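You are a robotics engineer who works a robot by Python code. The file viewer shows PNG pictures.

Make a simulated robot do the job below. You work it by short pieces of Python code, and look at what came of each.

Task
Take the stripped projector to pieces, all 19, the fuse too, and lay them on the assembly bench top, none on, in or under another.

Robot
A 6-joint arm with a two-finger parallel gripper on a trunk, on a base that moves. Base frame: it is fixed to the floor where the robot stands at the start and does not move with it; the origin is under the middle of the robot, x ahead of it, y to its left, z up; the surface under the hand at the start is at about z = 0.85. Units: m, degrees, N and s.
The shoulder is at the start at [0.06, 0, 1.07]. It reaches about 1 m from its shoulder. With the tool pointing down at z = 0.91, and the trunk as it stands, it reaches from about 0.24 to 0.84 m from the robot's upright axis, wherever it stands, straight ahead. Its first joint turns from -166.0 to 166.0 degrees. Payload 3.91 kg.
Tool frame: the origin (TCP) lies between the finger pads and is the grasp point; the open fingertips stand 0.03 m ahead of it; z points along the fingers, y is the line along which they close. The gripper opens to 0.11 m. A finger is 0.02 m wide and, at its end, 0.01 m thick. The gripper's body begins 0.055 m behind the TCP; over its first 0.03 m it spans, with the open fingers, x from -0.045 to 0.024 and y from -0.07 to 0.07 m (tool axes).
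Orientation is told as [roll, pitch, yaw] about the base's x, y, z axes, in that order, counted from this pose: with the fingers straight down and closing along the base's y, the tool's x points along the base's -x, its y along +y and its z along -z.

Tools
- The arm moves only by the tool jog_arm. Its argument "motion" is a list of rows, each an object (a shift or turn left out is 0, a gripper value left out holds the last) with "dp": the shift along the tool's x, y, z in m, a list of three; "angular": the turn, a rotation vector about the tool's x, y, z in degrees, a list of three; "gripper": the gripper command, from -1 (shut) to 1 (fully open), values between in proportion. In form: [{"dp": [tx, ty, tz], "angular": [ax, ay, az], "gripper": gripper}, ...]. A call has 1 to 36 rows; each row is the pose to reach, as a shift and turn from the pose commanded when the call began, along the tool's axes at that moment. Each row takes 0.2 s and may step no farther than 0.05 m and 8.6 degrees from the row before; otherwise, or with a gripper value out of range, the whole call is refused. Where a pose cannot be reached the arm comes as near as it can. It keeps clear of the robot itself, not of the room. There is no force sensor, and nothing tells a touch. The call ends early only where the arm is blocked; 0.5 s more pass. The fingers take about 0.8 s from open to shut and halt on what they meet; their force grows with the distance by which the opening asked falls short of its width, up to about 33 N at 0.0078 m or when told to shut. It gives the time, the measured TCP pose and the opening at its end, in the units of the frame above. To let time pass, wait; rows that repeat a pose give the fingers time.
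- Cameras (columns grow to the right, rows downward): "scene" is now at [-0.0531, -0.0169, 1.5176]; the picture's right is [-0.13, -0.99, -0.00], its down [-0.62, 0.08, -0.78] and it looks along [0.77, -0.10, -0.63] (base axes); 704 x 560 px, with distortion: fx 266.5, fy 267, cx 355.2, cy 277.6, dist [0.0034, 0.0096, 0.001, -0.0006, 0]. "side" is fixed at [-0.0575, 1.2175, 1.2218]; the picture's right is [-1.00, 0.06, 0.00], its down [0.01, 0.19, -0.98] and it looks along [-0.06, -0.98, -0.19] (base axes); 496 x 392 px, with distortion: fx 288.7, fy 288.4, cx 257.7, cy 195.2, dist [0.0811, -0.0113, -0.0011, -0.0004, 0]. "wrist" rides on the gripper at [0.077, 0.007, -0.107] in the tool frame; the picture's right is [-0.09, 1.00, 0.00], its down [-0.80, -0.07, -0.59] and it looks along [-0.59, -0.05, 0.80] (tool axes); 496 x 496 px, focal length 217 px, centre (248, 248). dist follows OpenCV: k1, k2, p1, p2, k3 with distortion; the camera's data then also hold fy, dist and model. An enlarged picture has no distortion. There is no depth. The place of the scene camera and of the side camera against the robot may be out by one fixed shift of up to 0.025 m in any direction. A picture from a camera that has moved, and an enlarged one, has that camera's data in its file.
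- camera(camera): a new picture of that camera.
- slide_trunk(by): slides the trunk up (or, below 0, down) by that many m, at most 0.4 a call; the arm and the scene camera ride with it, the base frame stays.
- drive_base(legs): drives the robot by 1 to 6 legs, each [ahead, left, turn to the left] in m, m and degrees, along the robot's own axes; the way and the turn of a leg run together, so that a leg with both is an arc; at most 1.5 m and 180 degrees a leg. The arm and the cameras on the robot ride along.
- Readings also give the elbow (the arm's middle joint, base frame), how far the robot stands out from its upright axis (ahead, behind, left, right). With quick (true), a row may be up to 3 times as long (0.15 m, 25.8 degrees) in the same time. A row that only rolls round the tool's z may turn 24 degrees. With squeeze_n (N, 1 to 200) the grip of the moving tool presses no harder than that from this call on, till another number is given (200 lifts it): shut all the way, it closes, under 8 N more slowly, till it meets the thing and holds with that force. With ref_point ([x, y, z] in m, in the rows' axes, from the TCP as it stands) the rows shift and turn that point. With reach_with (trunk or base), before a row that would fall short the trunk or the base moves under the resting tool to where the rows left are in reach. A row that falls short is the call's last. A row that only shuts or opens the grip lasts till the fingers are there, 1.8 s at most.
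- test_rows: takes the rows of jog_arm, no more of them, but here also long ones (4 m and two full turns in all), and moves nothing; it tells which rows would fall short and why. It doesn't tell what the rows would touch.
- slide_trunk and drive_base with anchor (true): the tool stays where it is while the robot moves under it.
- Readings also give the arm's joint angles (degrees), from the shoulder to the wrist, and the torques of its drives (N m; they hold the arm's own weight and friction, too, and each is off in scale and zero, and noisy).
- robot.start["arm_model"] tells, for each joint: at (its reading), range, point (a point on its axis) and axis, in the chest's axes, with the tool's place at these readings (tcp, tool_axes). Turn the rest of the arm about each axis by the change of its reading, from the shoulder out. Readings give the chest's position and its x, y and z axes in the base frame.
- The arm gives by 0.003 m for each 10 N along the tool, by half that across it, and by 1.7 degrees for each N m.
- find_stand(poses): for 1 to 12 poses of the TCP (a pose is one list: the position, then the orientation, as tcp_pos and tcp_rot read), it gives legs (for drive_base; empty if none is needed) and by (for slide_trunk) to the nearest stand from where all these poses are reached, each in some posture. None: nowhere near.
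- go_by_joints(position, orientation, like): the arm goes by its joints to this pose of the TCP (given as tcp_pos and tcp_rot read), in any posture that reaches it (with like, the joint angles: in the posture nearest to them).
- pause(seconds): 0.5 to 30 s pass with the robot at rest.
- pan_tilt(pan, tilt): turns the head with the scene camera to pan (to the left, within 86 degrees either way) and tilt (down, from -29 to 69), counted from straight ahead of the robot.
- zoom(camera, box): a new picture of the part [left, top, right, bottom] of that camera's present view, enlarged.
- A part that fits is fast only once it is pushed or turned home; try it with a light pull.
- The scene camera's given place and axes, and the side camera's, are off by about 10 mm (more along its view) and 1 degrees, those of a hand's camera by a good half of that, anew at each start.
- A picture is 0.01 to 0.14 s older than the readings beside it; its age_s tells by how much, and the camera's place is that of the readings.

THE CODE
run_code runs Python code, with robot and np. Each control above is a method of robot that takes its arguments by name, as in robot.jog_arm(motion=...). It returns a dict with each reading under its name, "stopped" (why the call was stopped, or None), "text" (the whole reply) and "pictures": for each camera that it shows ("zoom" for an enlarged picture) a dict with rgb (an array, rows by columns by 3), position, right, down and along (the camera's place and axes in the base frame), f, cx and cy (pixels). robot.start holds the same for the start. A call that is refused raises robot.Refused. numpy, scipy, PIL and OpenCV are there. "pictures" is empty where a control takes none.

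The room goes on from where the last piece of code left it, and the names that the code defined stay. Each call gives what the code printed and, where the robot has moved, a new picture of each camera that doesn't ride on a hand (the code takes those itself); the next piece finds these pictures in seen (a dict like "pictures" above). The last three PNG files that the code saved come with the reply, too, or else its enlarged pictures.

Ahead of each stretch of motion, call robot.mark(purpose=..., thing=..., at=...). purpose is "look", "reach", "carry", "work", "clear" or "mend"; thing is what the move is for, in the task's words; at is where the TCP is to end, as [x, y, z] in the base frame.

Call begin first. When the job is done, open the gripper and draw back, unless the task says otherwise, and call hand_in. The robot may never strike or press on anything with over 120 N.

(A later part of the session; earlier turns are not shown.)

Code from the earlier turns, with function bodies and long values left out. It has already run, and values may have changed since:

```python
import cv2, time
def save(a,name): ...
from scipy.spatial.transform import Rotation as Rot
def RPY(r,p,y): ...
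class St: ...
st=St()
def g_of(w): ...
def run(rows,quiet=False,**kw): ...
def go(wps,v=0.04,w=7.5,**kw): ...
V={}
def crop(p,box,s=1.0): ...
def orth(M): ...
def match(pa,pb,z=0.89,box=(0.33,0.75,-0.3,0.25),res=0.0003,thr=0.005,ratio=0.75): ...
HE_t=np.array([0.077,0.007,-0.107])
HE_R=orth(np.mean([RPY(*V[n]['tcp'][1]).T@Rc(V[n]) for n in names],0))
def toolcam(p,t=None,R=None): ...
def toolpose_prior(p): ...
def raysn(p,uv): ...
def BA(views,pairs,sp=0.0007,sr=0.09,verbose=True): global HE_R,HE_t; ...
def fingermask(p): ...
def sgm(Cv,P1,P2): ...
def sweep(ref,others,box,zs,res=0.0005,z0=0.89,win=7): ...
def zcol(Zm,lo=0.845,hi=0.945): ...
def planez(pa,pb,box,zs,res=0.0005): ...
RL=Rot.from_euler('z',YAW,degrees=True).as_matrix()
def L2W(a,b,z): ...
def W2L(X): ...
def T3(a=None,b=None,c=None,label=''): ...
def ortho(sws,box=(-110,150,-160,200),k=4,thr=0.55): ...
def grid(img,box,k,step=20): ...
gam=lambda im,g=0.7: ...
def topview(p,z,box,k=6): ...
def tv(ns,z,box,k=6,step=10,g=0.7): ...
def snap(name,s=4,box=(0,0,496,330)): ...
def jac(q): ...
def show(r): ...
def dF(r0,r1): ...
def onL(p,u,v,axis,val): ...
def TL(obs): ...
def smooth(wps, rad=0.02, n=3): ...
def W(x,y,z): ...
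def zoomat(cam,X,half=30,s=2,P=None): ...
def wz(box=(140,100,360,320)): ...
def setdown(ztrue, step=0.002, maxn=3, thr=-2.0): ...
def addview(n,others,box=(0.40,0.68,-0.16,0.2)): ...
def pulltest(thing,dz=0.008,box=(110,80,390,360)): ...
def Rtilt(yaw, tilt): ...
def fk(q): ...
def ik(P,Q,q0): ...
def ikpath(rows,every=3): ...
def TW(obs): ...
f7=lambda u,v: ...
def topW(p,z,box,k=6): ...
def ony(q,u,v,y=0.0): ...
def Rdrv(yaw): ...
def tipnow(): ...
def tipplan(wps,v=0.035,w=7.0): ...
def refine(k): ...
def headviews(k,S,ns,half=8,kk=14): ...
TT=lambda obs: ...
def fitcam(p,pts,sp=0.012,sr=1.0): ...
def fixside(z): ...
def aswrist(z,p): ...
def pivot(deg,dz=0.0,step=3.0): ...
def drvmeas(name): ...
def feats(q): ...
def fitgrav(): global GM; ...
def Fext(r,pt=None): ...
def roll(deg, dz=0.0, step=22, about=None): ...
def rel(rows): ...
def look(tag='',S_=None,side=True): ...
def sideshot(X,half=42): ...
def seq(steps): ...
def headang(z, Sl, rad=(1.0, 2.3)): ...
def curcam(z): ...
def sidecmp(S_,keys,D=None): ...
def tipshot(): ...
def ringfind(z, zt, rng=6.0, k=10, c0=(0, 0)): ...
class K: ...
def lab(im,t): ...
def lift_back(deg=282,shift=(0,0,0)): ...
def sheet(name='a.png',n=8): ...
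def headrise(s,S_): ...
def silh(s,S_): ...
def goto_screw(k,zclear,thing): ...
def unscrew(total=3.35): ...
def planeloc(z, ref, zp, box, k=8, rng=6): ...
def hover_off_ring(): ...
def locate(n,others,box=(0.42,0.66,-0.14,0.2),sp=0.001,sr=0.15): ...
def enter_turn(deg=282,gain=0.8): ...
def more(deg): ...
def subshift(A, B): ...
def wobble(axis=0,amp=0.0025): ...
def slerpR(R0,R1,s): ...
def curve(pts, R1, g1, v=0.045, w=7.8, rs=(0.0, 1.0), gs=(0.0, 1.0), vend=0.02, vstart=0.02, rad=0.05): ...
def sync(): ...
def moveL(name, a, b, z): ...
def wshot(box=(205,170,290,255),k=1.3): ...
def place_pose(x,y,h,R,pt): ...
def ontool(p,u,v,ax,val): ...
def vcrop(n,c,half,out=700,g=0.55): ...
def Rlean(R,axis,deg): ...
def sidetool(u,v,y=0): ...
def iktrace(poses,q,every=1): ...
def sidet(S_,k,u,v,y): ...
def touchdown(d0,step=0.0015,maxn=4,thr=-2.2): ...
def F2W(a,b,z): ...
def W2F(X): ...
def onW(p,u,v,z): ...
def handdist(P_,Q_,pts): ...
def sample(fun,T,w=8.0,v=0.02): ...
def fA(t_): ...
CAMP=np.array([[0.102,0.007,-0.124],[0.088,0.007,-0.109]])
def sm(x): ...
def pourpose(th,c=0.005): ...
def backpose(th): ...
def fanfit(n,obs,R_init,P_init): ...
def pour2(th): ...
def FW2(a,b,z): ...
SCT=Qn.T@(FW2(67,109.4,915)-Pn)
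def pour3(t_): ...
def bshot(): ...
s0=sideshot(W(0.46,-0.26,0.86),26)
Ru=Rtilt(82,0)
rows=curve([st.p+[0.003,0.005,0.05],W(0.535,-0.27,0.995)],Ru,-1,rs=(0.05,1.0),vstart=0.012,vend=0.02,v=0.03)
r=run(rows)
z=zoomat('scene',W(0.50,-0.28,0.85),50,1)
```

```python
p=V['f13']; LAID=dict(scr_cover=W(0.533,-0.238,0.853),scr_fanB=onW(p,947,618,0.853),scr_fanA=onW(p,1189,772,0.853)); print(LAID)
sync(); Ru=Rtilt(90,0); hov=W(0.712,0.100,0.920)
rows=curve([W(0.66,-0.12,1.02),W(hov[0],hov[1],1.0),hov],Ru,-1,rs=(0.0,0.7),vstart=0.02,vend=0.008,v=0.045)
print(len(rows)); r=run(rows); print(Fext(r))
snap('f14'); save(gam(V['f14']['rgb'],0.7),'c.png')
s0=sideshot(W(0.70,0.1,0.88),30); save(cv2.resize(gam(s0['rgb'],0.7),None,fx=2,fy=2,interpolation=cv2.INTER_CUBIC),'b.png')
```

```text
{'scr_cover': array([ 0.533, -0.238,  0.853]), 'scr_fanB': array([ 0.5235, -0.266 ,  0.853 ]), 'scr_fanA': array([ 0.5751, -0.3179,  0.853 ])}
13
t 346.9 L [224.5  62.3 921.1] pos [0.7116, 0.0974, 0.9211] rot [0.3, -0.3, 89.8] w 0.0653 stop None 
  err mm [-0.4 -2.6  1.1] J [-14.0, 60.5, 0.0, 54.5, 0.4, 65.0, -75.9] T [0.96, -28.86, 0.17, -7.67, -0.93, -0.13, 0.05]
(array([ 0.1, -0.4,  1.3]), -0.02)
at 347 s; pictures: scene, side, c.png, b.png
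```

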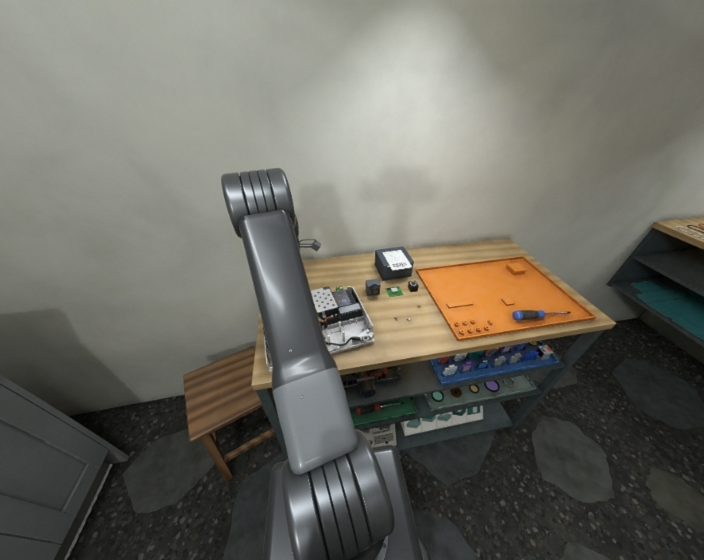

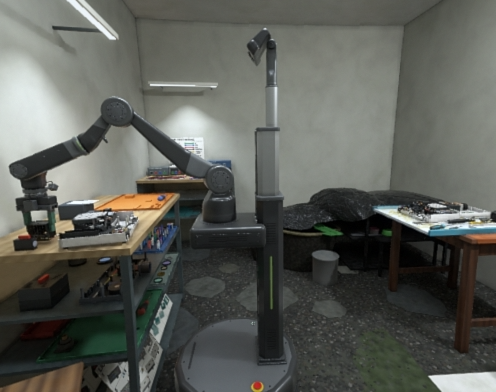

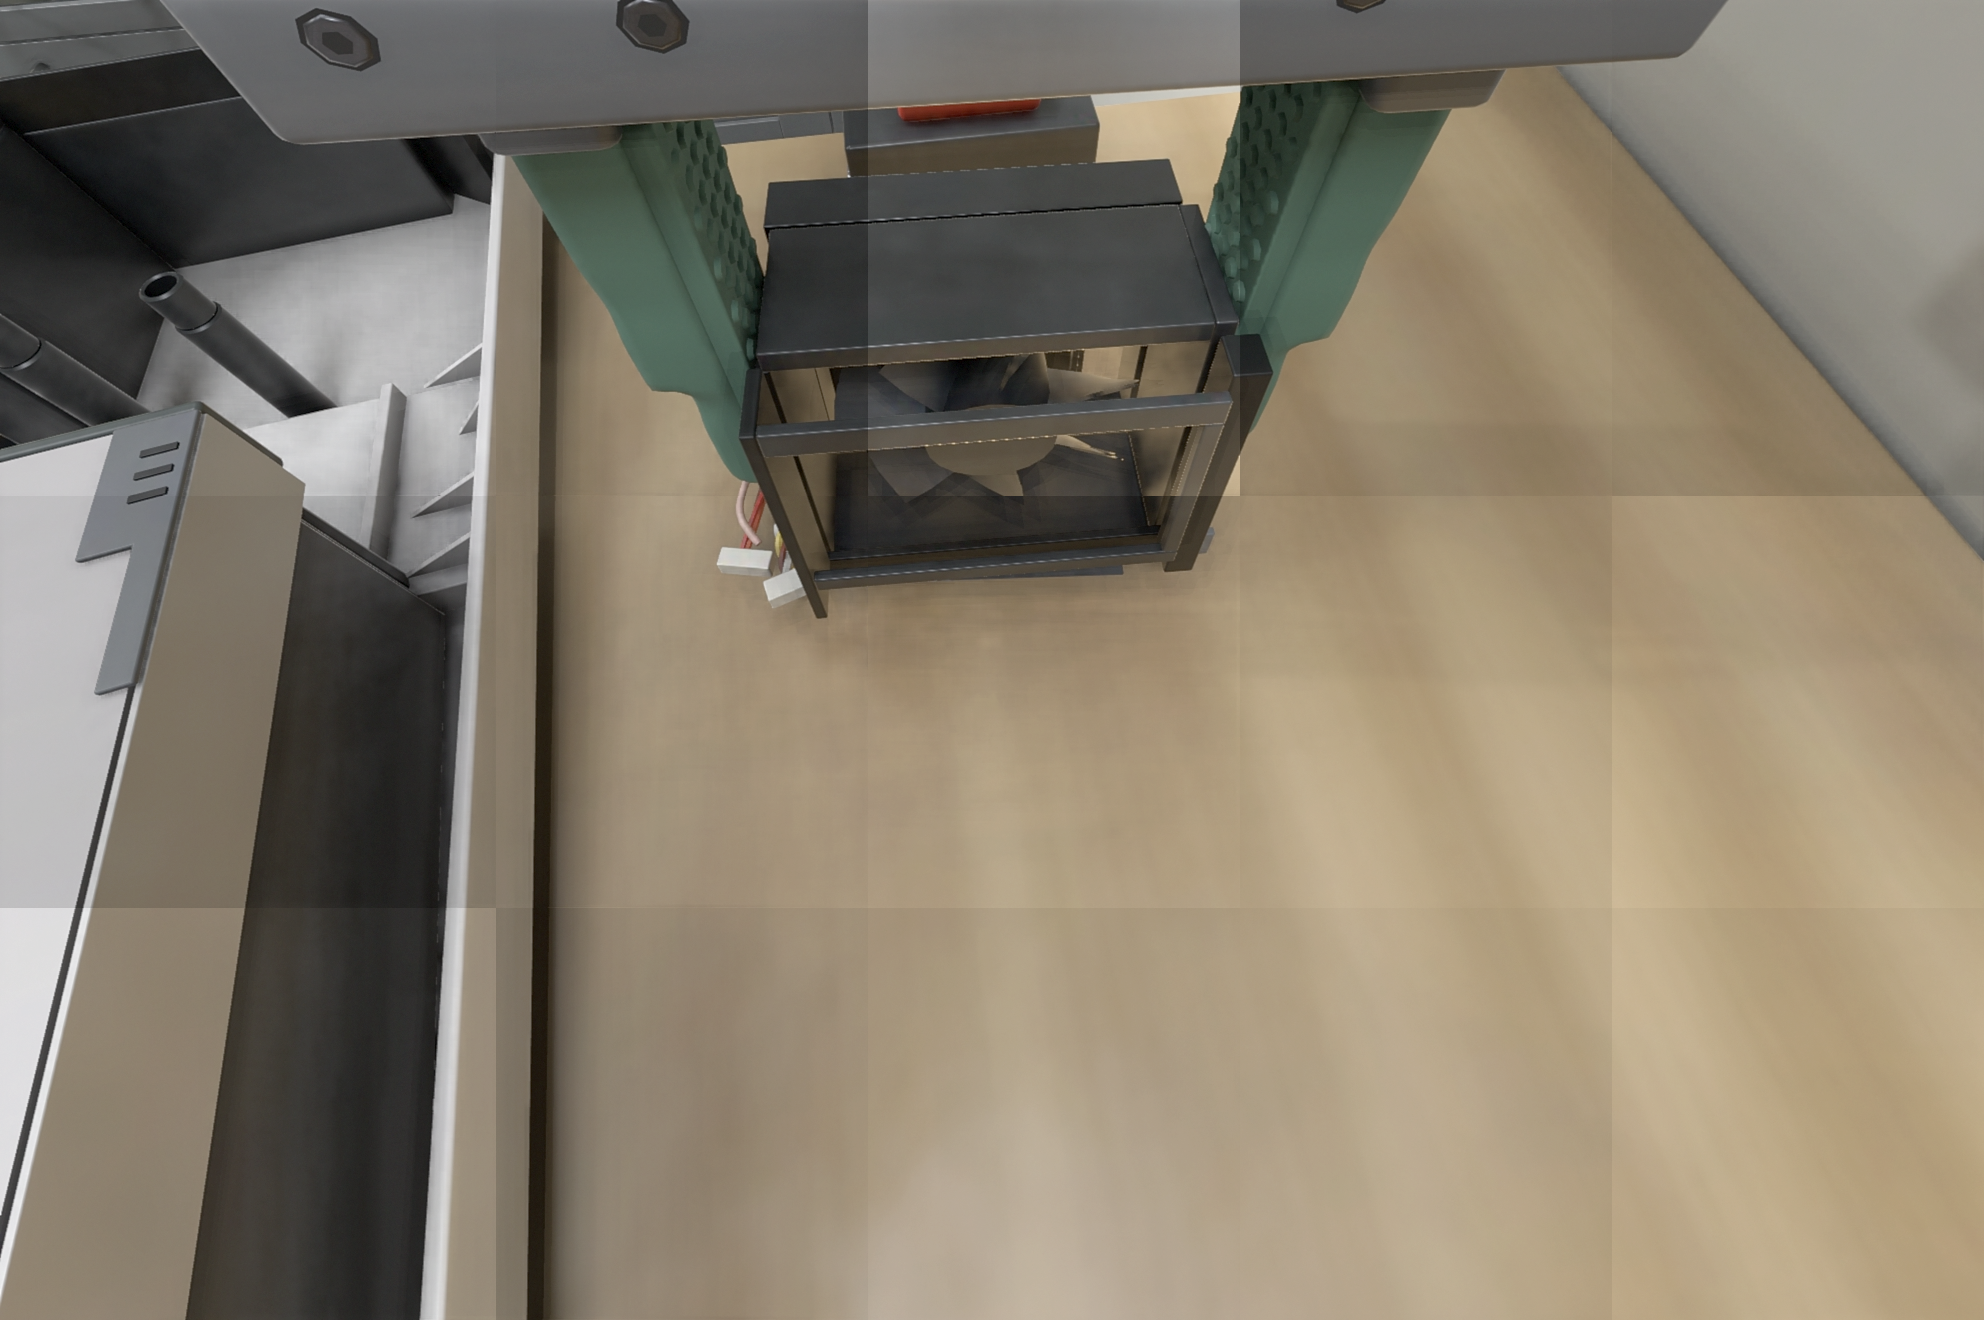

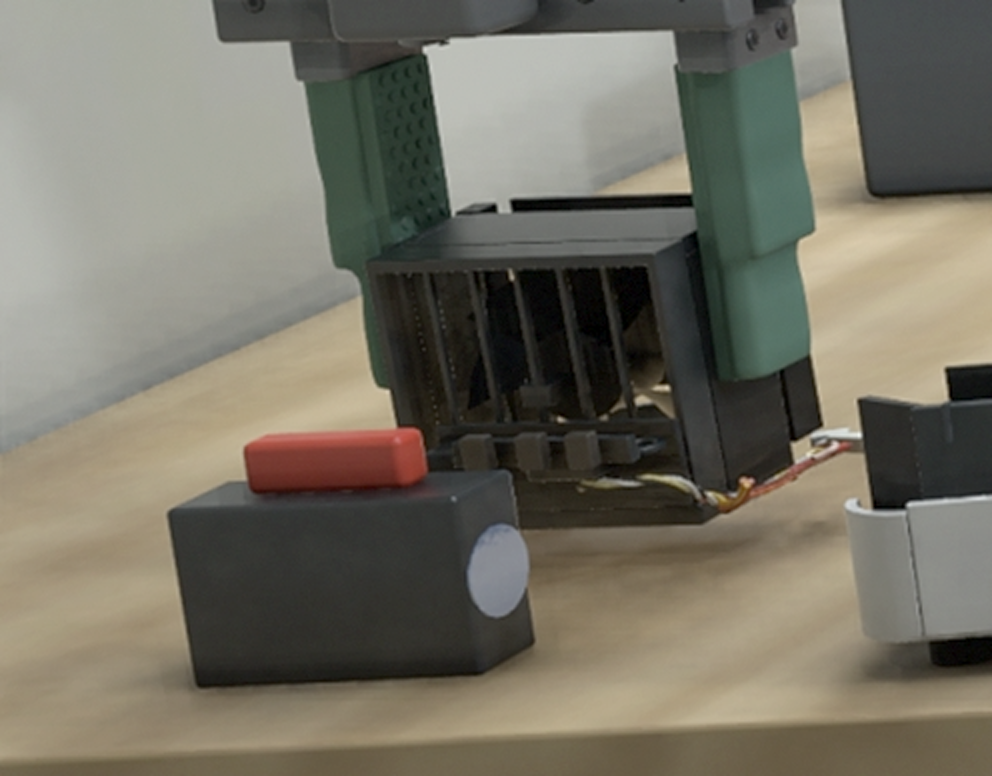

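```python
sync(); ok=touchdown(0.0085); print(ok,Fext(st.last))
if ok:
    robot.mark(purpose='clear',thing='exhaust fan',at=[float(x) for x in st.p+[0,0,0.07]])
    r=run([(st.p+[0,0,0.001],st.R,g_of(0.080))])
s0=sideshot(W(0.70,0.1,0.88),30); save(cv2.resize(gam(s0['rgb'],0.7),None,fx=1.5,fy=1.5,interpolation=cv2.INTER_CUBIC),'b.png')
save(np.vstack([tv(['p1','p3','p5','t4'],z,(-45,55,58,125),5,10,0.6) for z in (891,880)]),'a.png')
```

```text
read z 0.9117 F [-0.1 -0.5 -0.9] [0.3, -0.3, 89.8] 0.0653
  read z 0.9126 F [ 0.3 -0.  -2.6] [0.3, -0.3, 89.8] 0.0653
True (array([ 0.5, -0.2, -1.2]), 0.02)
t 348.9 L [225.7  63.7 912.4] pos [0.7126, 0.099, 0.9124] rot [0.2, -0.3, 89.8] w 0.0802 stop None 
  err mm [1.  1.6 0.3] J [-14.2, 61.3, 0.0, 54.5, 0.3, 64.2, -75.7] T [0.14, -27.3, 0.41, -7.81, -1.05, 0.09, 0.15]
at 349 s; pictures: scene, side, b.png, a.png
```

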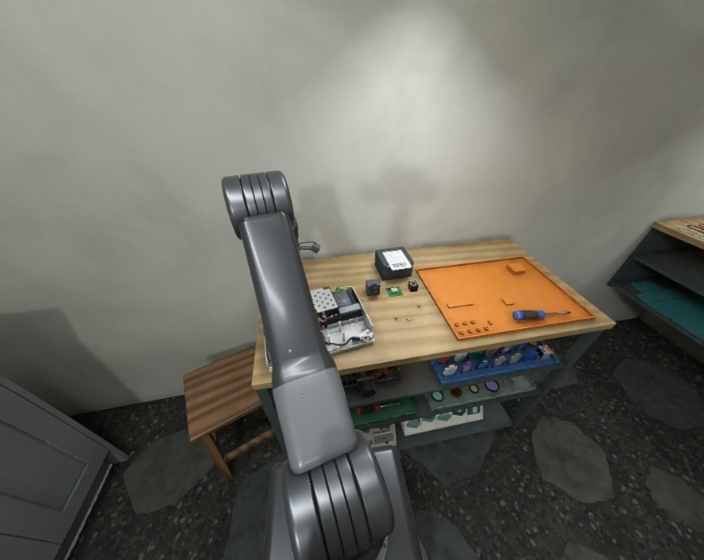

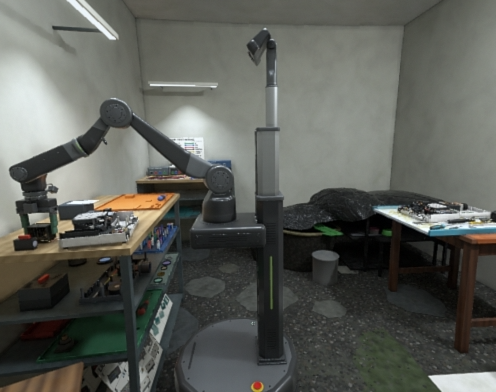

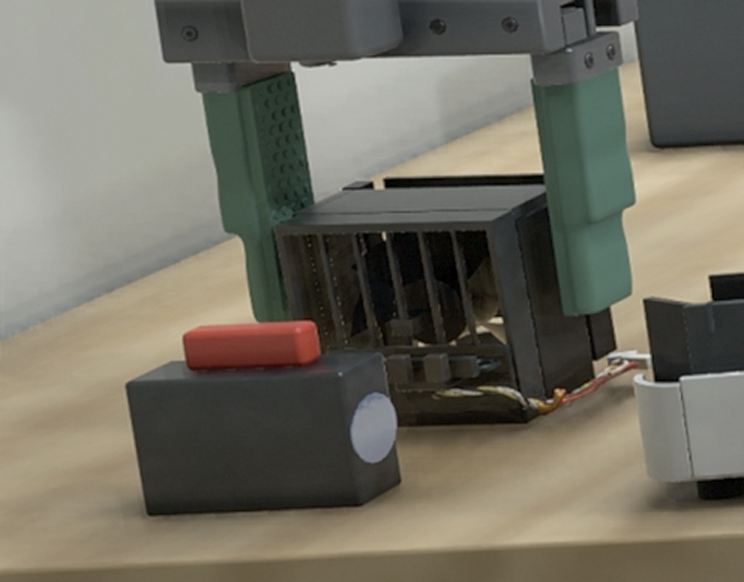

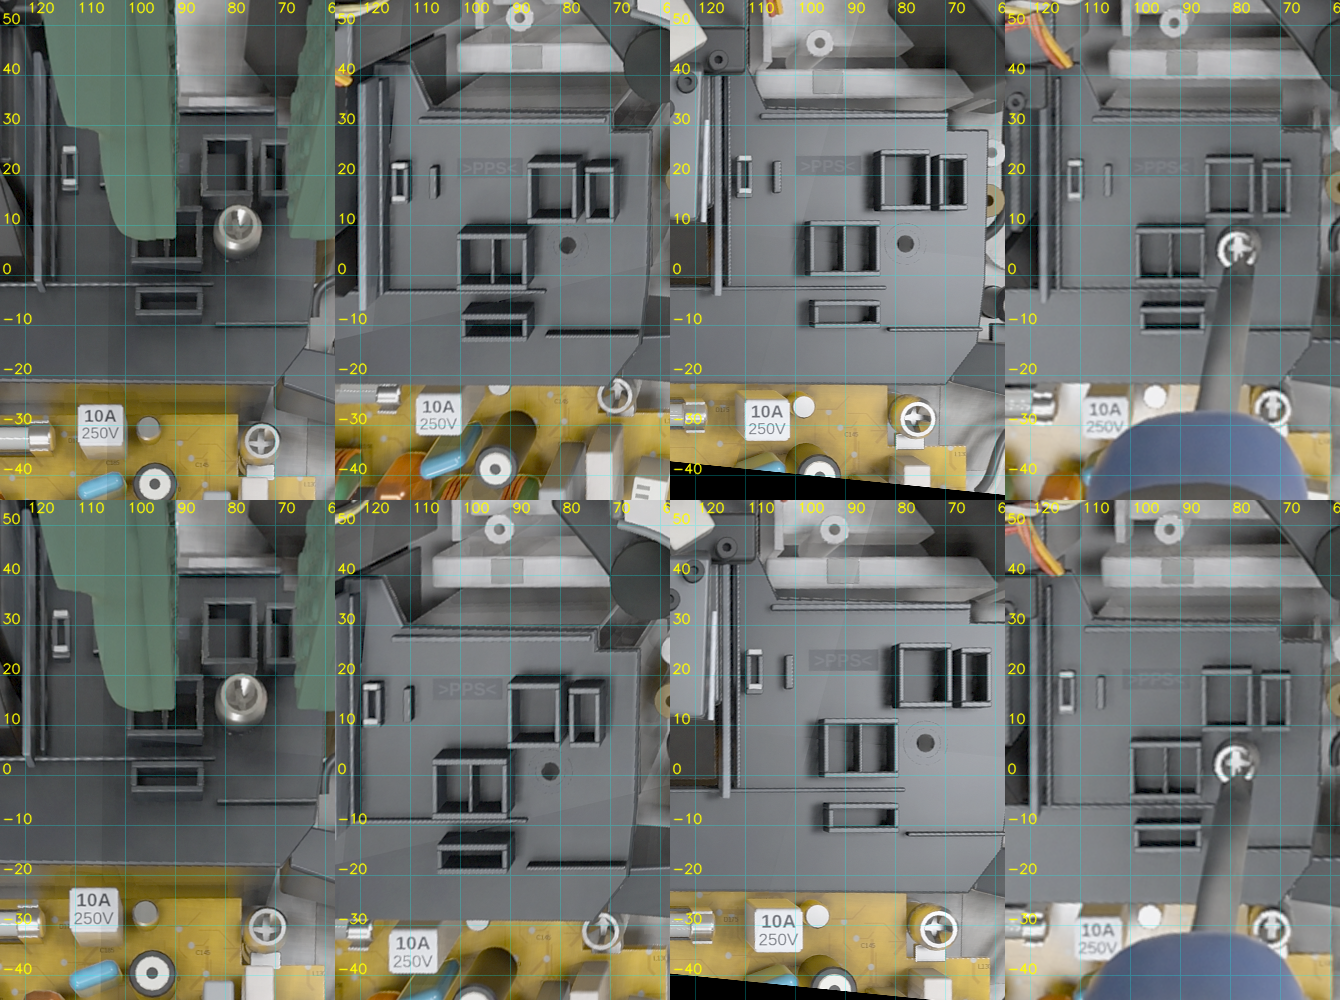

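```python
LAID['fan']=W(0.712,0.099,0.88)
sync(); OFF=np.array([-0.003,0.002,0]); RQ=RPY(0,0,100.2)
G=L2W(5.8,88.5,914)+OFF; pre=G+[0,0,0.024]
robot.mark(purpose='reach',thing='lamp duct cover',at=[float(x) for x in G])
rows=curve([W(st.p[0],st.p[1],0.992),W(pre[0],pre[1],0.985),pre],RQ,g_of(0.063),rs=(0.2,0.8),gs=(0.4,0.5),vstart=0.015,vend=0.01,rad=0.035)
print(len(rows)); r=run(rows)
snap('p21'); P_,Q_=locate('p21',['p3','p4','p18','p1','p5','w3','l1','t1','t4','t3','t6','b1','d1'],box=(0.40,0.56,-0.14,0.2),sp=0.002,sr=0.5)
save(gam(V['p21']['rgb'],0.7),'a.png')
```

```text
10
t 351.3 L [  2.7  90.  937. ] pos [0.4883, 0.0893, 0.937] rot [0.0, 0.0, 100.3] w 0.063 stop None 
  err mm [-0.3 -1.  -1. ] J [-20.4, 37.8, 0.0, 99.2, -0.1, 42.9, -79.8] T [0.18, -18.32, 0.29, -4.97, -0.67, 0.0, 0.13]
p21 [37, 33, 172, 18, 15, 50, 24, 40, 17, 37, 24, 33, 23] shift [ 5.4 -2.7 -0.6] [ 0.09  0.04 -1.61] tool L [  8.2  87.  936.2] [ 0.02 -0.06 98.62] cmd L [  3.2  91.  938. ]
at 351 s; pictures: scene, side, a.png
```

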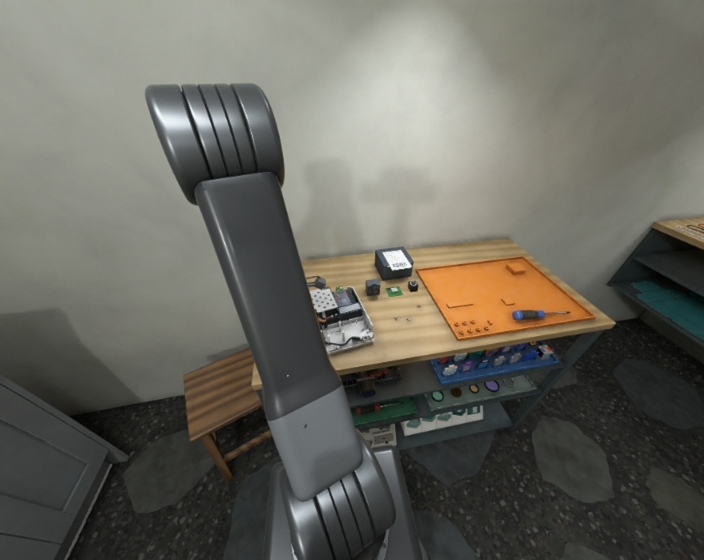

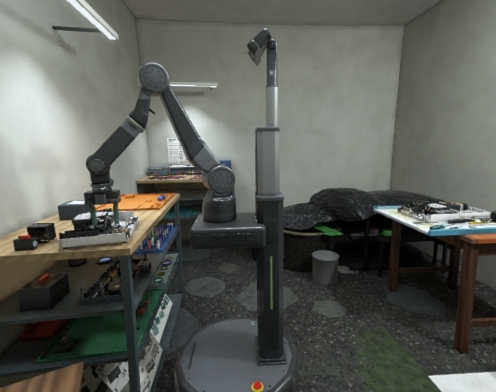

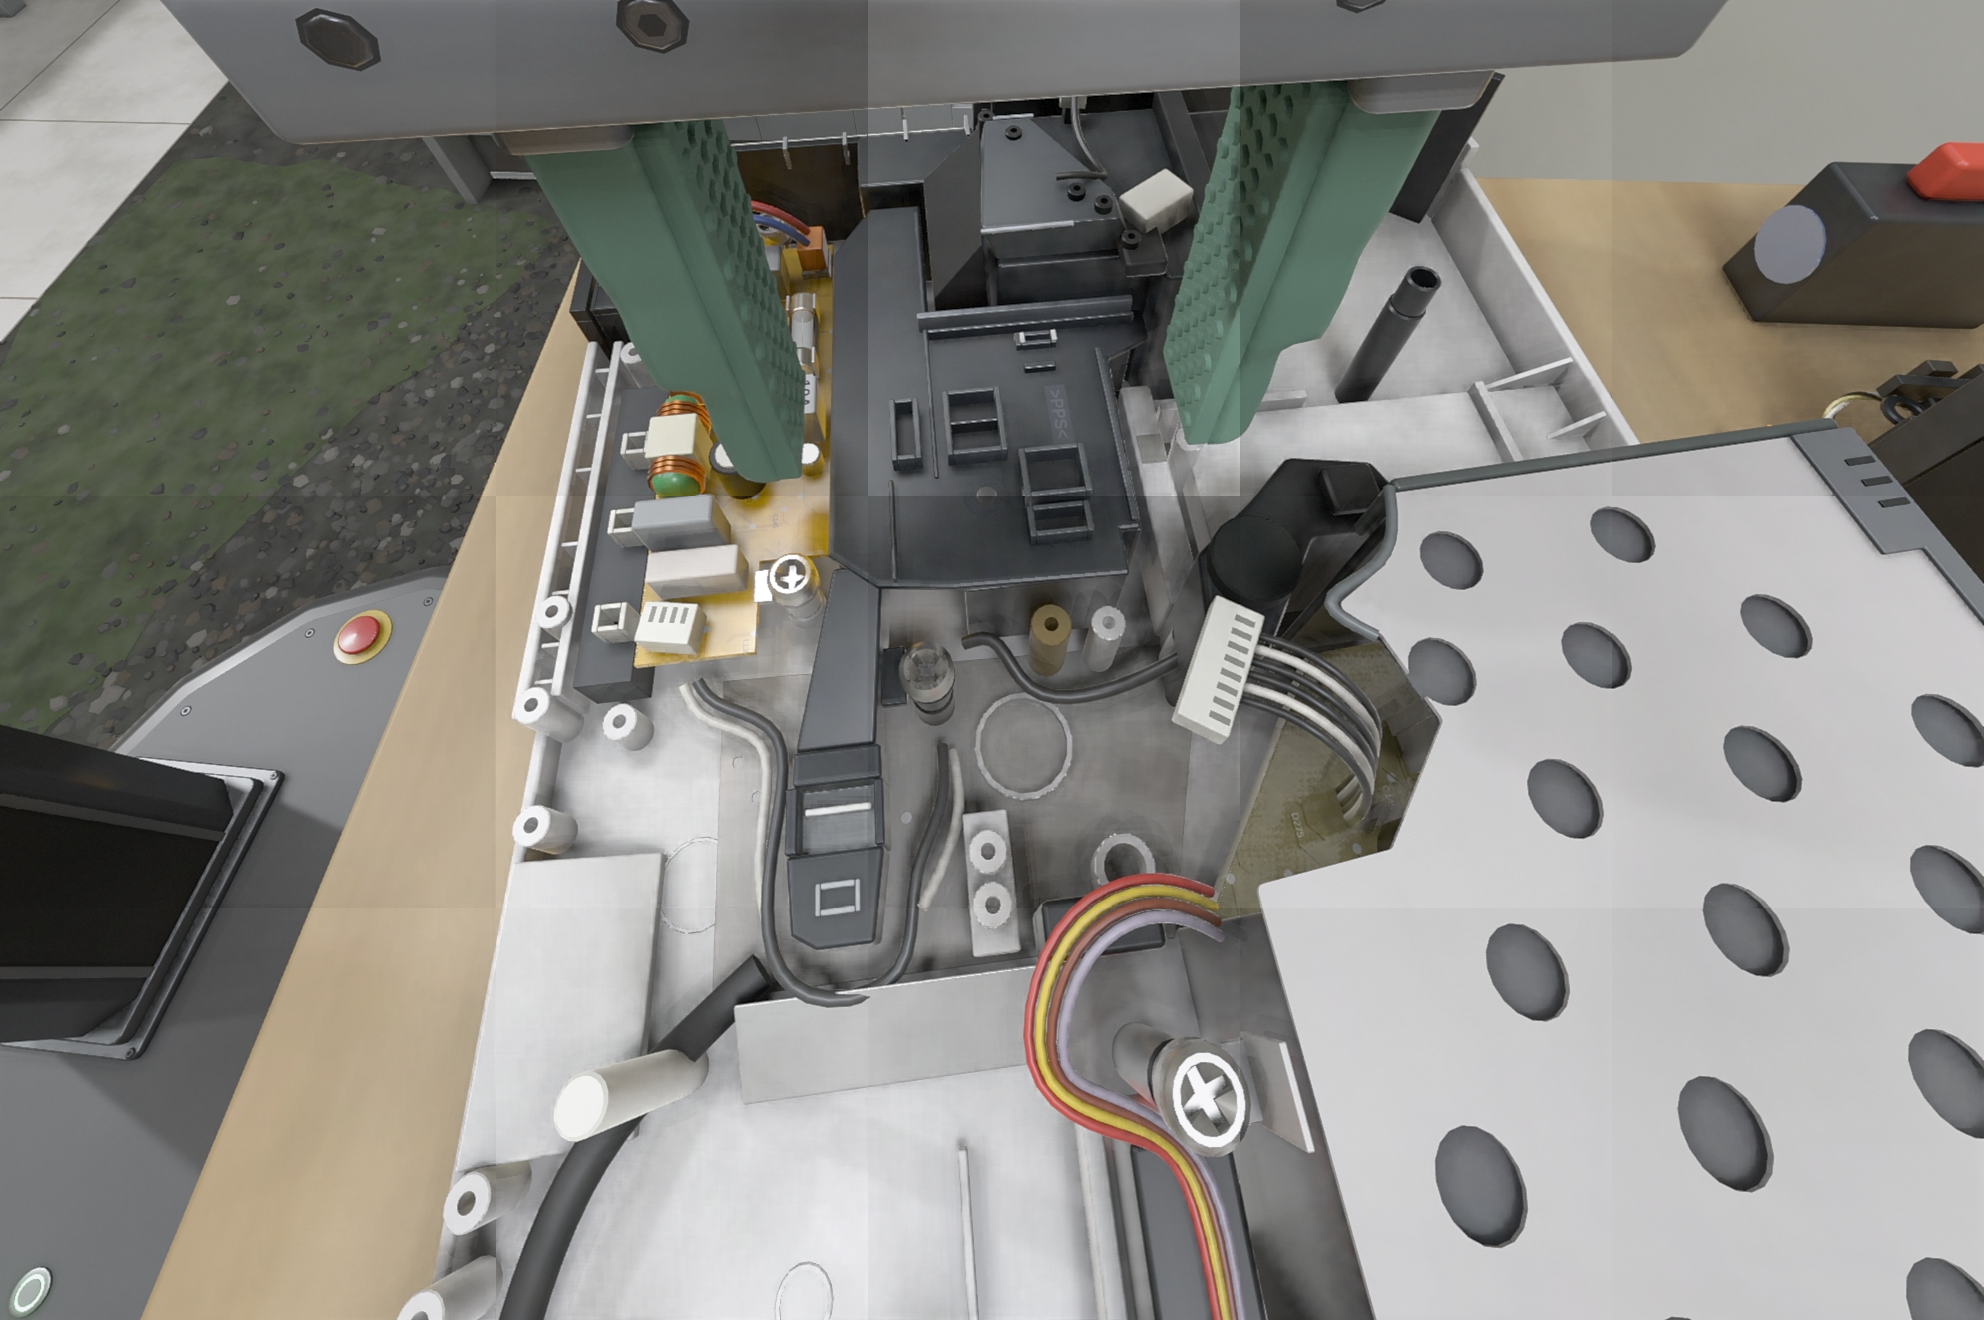

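```python
class CHS: pass
def setchassis(n):
    # world->map from a located view
    p=V[n]; P0_,Q0_=p['rawtool'] if 'rawtool' in p else toolpose_prior(p); P1_,Q1_=p['tool']
    CHS.dy=Rot.from_matrix(Q1_@Q0_.T).as_rotvec(degrees=True)[2]; CHS.R=Rot.from_euler('z',CHS.dy,degrees=True).as_matrix(); CHS.t=P1_-CHS.R@P0_; CHS.t[2]=0
    print('chassis turned',round(-CHS.dy,2),'centre moved',((M2W(30,25,860)-L2W(30,25,860))*1000).round(1))
def M2W(a,b,z): return CHS.R.T@(L2W(a,b,z)-CHS.t)
def MR(yaw): return RPY(0,0,9.2+yaw-CHS.dy)
_tp0=toolpose_prior
def locate2(n,others,**kw):
    global toolpose_prior
    p=V[n]; p['rawtool']=_tp0(p); P0_,Q0_=p['rawtool']; P1_,Q1_=CHS.R@P0_+CHS.t,CHS.R@Q0_; Cm=Q1_@HE_R
    p.update(position=P1_+Q1_@HE_t,right=Cm[:,0],down=Cm[:,1],along=Cm[:,2])
    toolpose_prior=lambda q_:(P1_,Q1_)
    try: return locate(n,others,**kw)
    finally: toolpose_prior=_tp0
def moveL(name,a,b,z): return st.p+CHS.R.T@(L2W(a,b,z)-V[name]['tool'][0])
setchassis('p21')
r0=st.last; G=moveL('p21',5.8,88.5,914.0); RQ=MR(90)
r=go([(G+[0,0,0.008],RQ,None),(G,None,None,0.004)],v=0.008); F=dF(r0,r); print(F,Fext(r))
if np.abs(F).max()<3.5:
    r=run([(st.p,st.R,-1)],squeeze_n=20); print(Fext(r))
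    F=pulltest('lamp duct cover',0.005,(110,100,390,380)); print(Fext(st.last))
```

```text
chassis turned 1.61 centre moved [-3.8  3.6  0. ]
t 352.4 L [  0.9  91.1 921.5] pos [0.4863, 0.0901, 0.9215] rot [-1.3, 0.0, 100.7] w 0.0628 stop None 
  err mm [ 0.3 -1.2  5.7] J [-20.5, 39.3, 0.0, 100.7, -0.2, 38.7, -80.0] T [-1.28, -8.29, 0.28, -0.53, 0.41, 0.26, 0.03]
[ -1.    1.4 -22.1] (array([ -2. ,   2.2, -19.9]), -0.01)
at 352 s; pictures: scene, side
```

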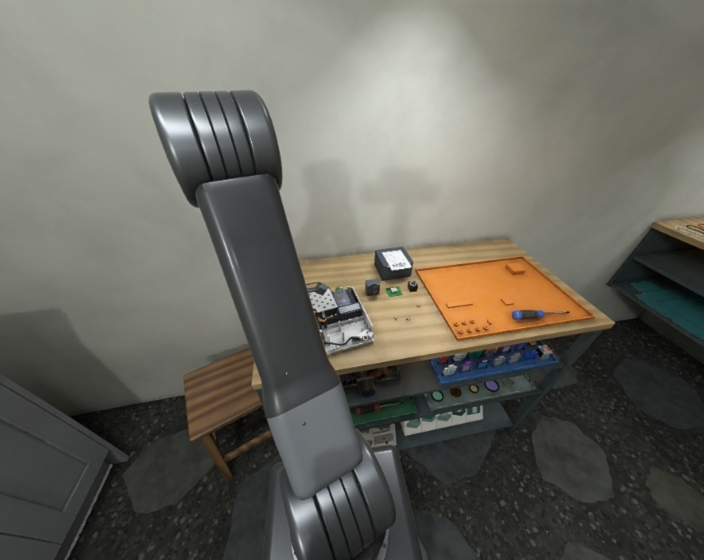

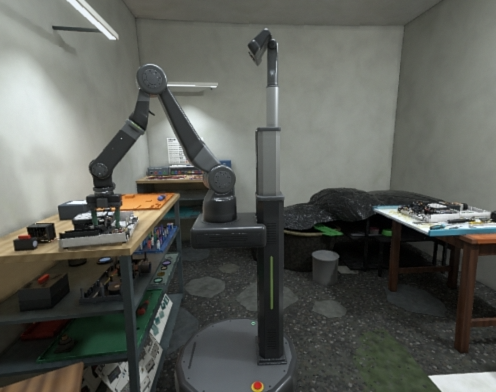

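```python
snap('p22'); P_,Q_=locate2('p22',['p21','p3','p18','p1','p5','w3','l1','t4'],box=(0.40,0.56,-0.14,0.2))
save(gam(crop(V['p22'],[600,100,1500,750],1.8)['rgb'],0.6),'a.png')
s0=sideshot(M2W(10,90,895),14); save(cv2.resize(gam(s0['rgb'],0.55),None,fx=2.5,fy=2.5,interpolation=cv2.INTER_CUBIC),'b.png')
```

```text
p22 [398, 34, 133, 18, 14, 49, 13, 37] shift [-0.8 -1.1 -0.5] [0.1  0.1  0.05] tool L [  4.8  87.  921.3] [-1.24 -0.18 99.06] cmd L [  0.8  92.4 915.8]
at 352 s; pictures: a.png, b.png
```

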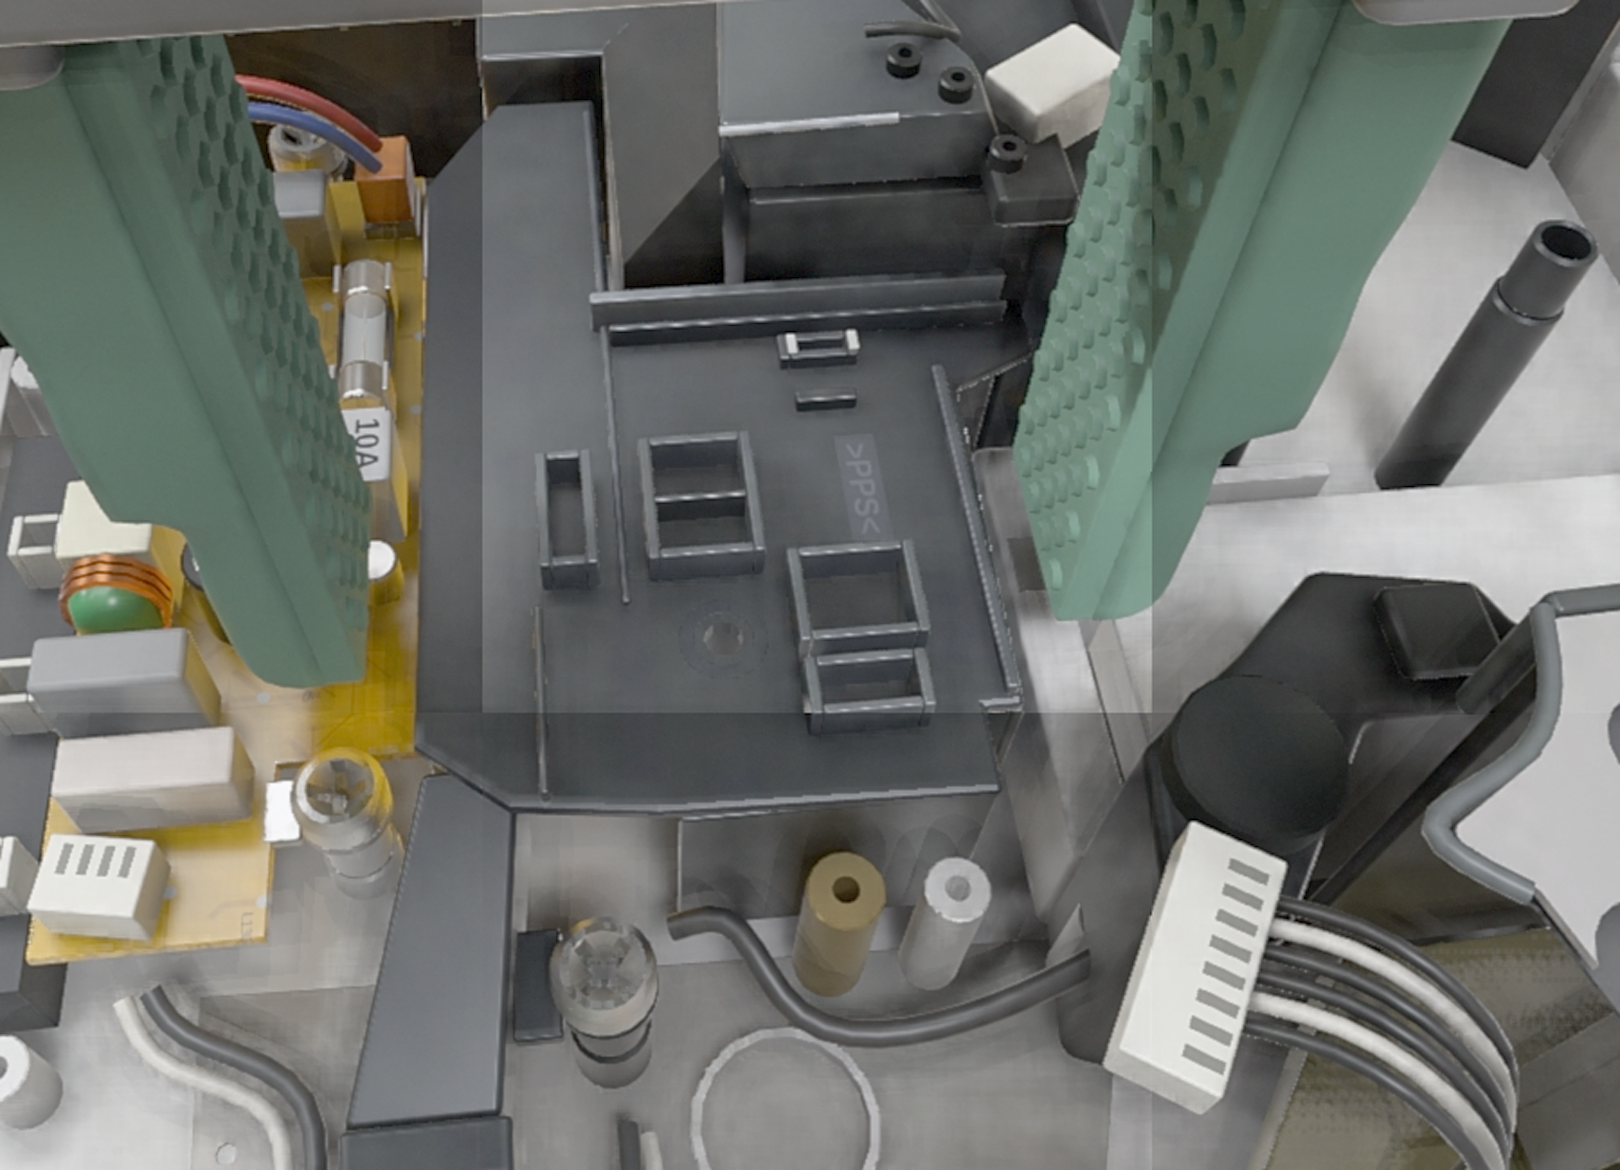

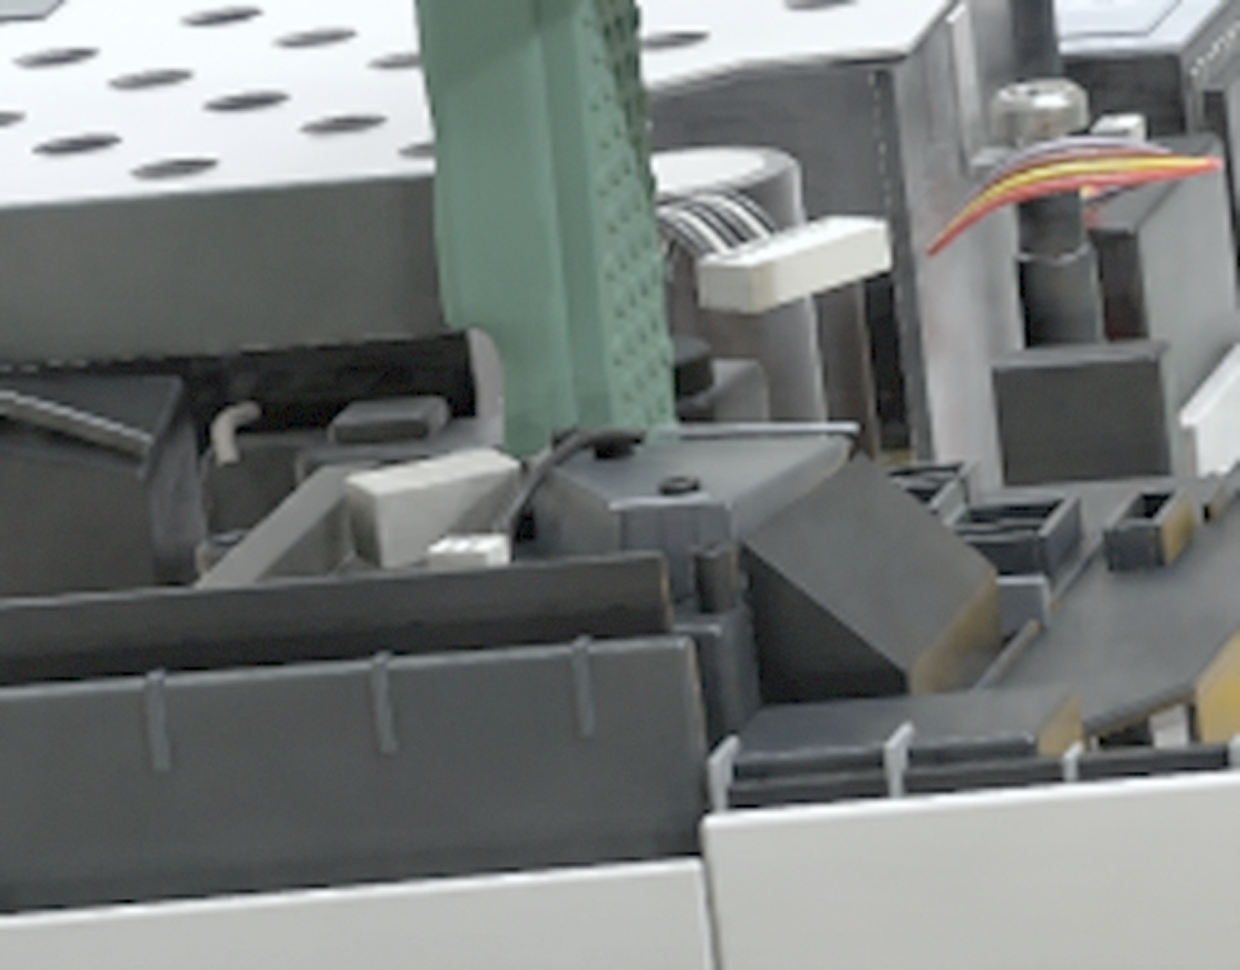

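```python
robot.mark(purpose='mend',thing='lamp duct cover',at=[float(x) for x in M2W(9,87,915)])
DA=CHS.R.T@RL[:,0]; DB=np.array([-DA[1],DA[0],0])
up=st.p+[0,0,0.0085]
r0=run([(up,st.R,st.g),(up+DA*0.004,st.R,g_of(0.070))]); print(Fext(r0))
for d_ in (0.005,0.0035):
    r=go([(st.p+[0,0,-d_],None,None)],v=0.003); F=dF(r0,r); print(F)
    if F[2]<-3: break
snap('p23'); P_,Q_=locate2('p23',['p21','p22','p3','p18','p1','p5','w3','l1','t4'],box=(0.40,0.56,-0.14,0.2))
save(gam(crop(V['p23'],[600,100,1500,750],1.5)['rgb'],0.6),'a.png')
```

```text
t 353.4 L [  5.8  91.6 923. ] pos [0.4911, 0.0914, 0.923] rot [-0.2, 0.2, 100.7] w 0.0699 stop None 
  err mm [ 1.2 -0.7 -1.3] J [-20.5, 39.7, 0.0, 99.5, -0.2, 40.5, -80.1] T [0.39, -18.71, 0.18, -4.84, -0.68, 0.02, 0.07]
(array([-0.7,  0.2,  1.5]), 0.01)
t 354.1 L [  5.1  92.5 916.6] pos [0.4902, 0.0921, 0.9166] rot [-0.2, 0.2, 100.7] w 0.0699 stop None 
  err mm [ 0.3  0.  -2.7] J [-20.6, 40.3, 0.0, 99.6, -0.2, 39.8, -80.0] T [0.31, -19.11, 0.5, -4.61, -0.64, 0.0, 0.17]
[-0.2  0.3  0.4]
t 354.9 L [  5.8  92.9 913.7] pos [0.4909, 0.0926, 0.9137] rot [-0.2, 0.2, 100.7] w 0.0699 stop None 
  err mm [ 1.   0.5 -2.1] J [-20.6, 40.7, 0.0, 99.7, -0.2, 39.2, -80.0] T [1.29, -17.97, 0.67, -4.34, -0.69, -0.17, 0.06]
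[ 1.  -0.9 -2.8]
p23 [340, 447, 38, 139, 13, 9, 42, 12, 26] shift [-0.9 -0.4 -0.6] [ 0.09 -0.02 -0.05] tool L [  9.4  88.6 912.8] [-0.23  0.01 99.04] cmd L [  4.8  92.5 915.8]
at 355 s; pictures: scene, side, a.png
```

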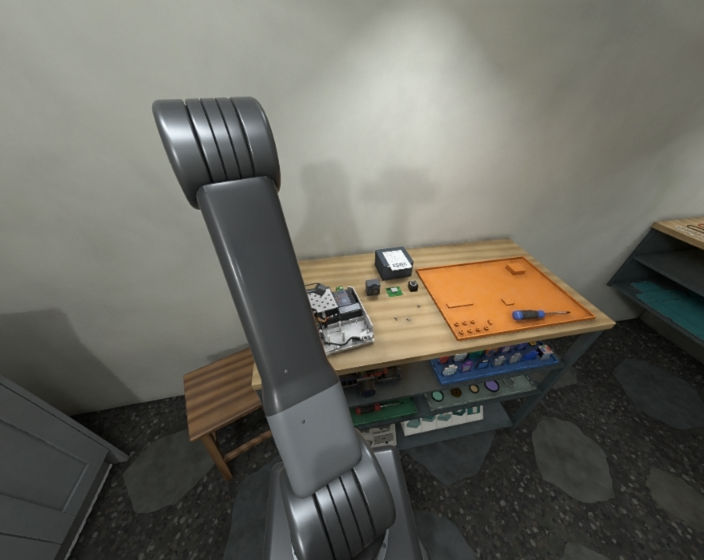

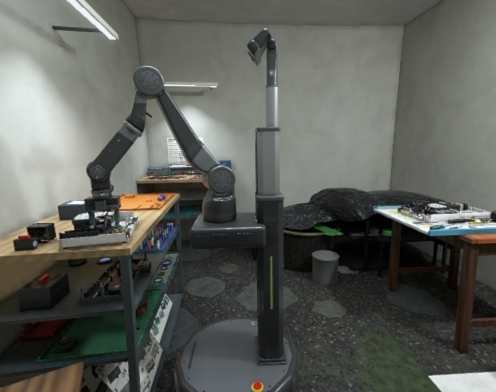

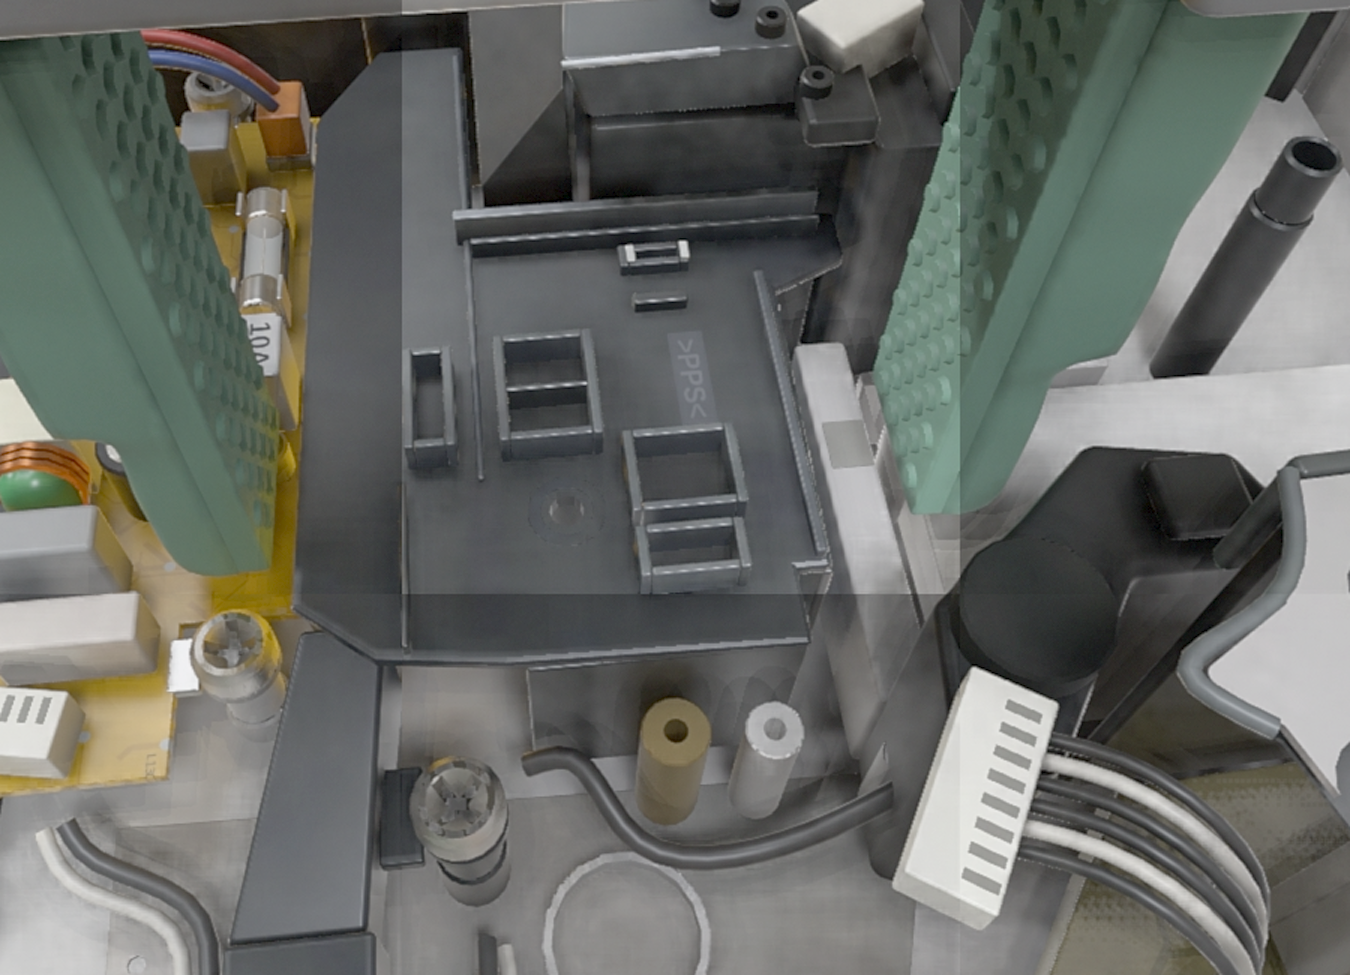

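```python
robot.mark(purpose='reach',thing='lamp duct cover',at=[float(x) for x in st.p])
r=run([(st.p+[0,0,0.0015]-DA*0.001,st.R,-1)],squeeze_n=20); print(Fext(r))
F=pulltest('lamp duct cover',0.005,(110,100,390,380)); print(Fext(st.last))
```

```text
t 355.7 L [  4.5  92.7 914. ] pos [0.4896, 0.0922, 0.914] rot [-0.2, 0.2, 100.7] w 0.0591 stop None 
  err mm [ 0.7  0.3 -3.3] J [-20.6, 40.6, 0.0, 99.9, -0.2, 39.3, -80.0] T [1.54, -18.83, 0.8, -4.66, -0.72, 0.24, 0.09]
(array([-1.1, -1.4,  2. ]), 0.03)
t 356.4 L [  3.5  91.8 918.9] pos [0.4888, 0.0912, 0.9189] rot [-0.1, 0.3, 100.7] w 0.0591 stop None 
  err mm [-0.1 -0.7 -3.4] J [-20.6, 40.0, 0.0, 99.8, -0.2, 40.1, -79.9] T [1.51, -18.72, 1.09, -4.62, -0.65, 0.02, 0.11]
pull F [ 0.7  0.6 -1.2]
(array([-0.4, -0.8,  0.6]), 0.04)
at 356 s; pictures: scene, side, a.png
```

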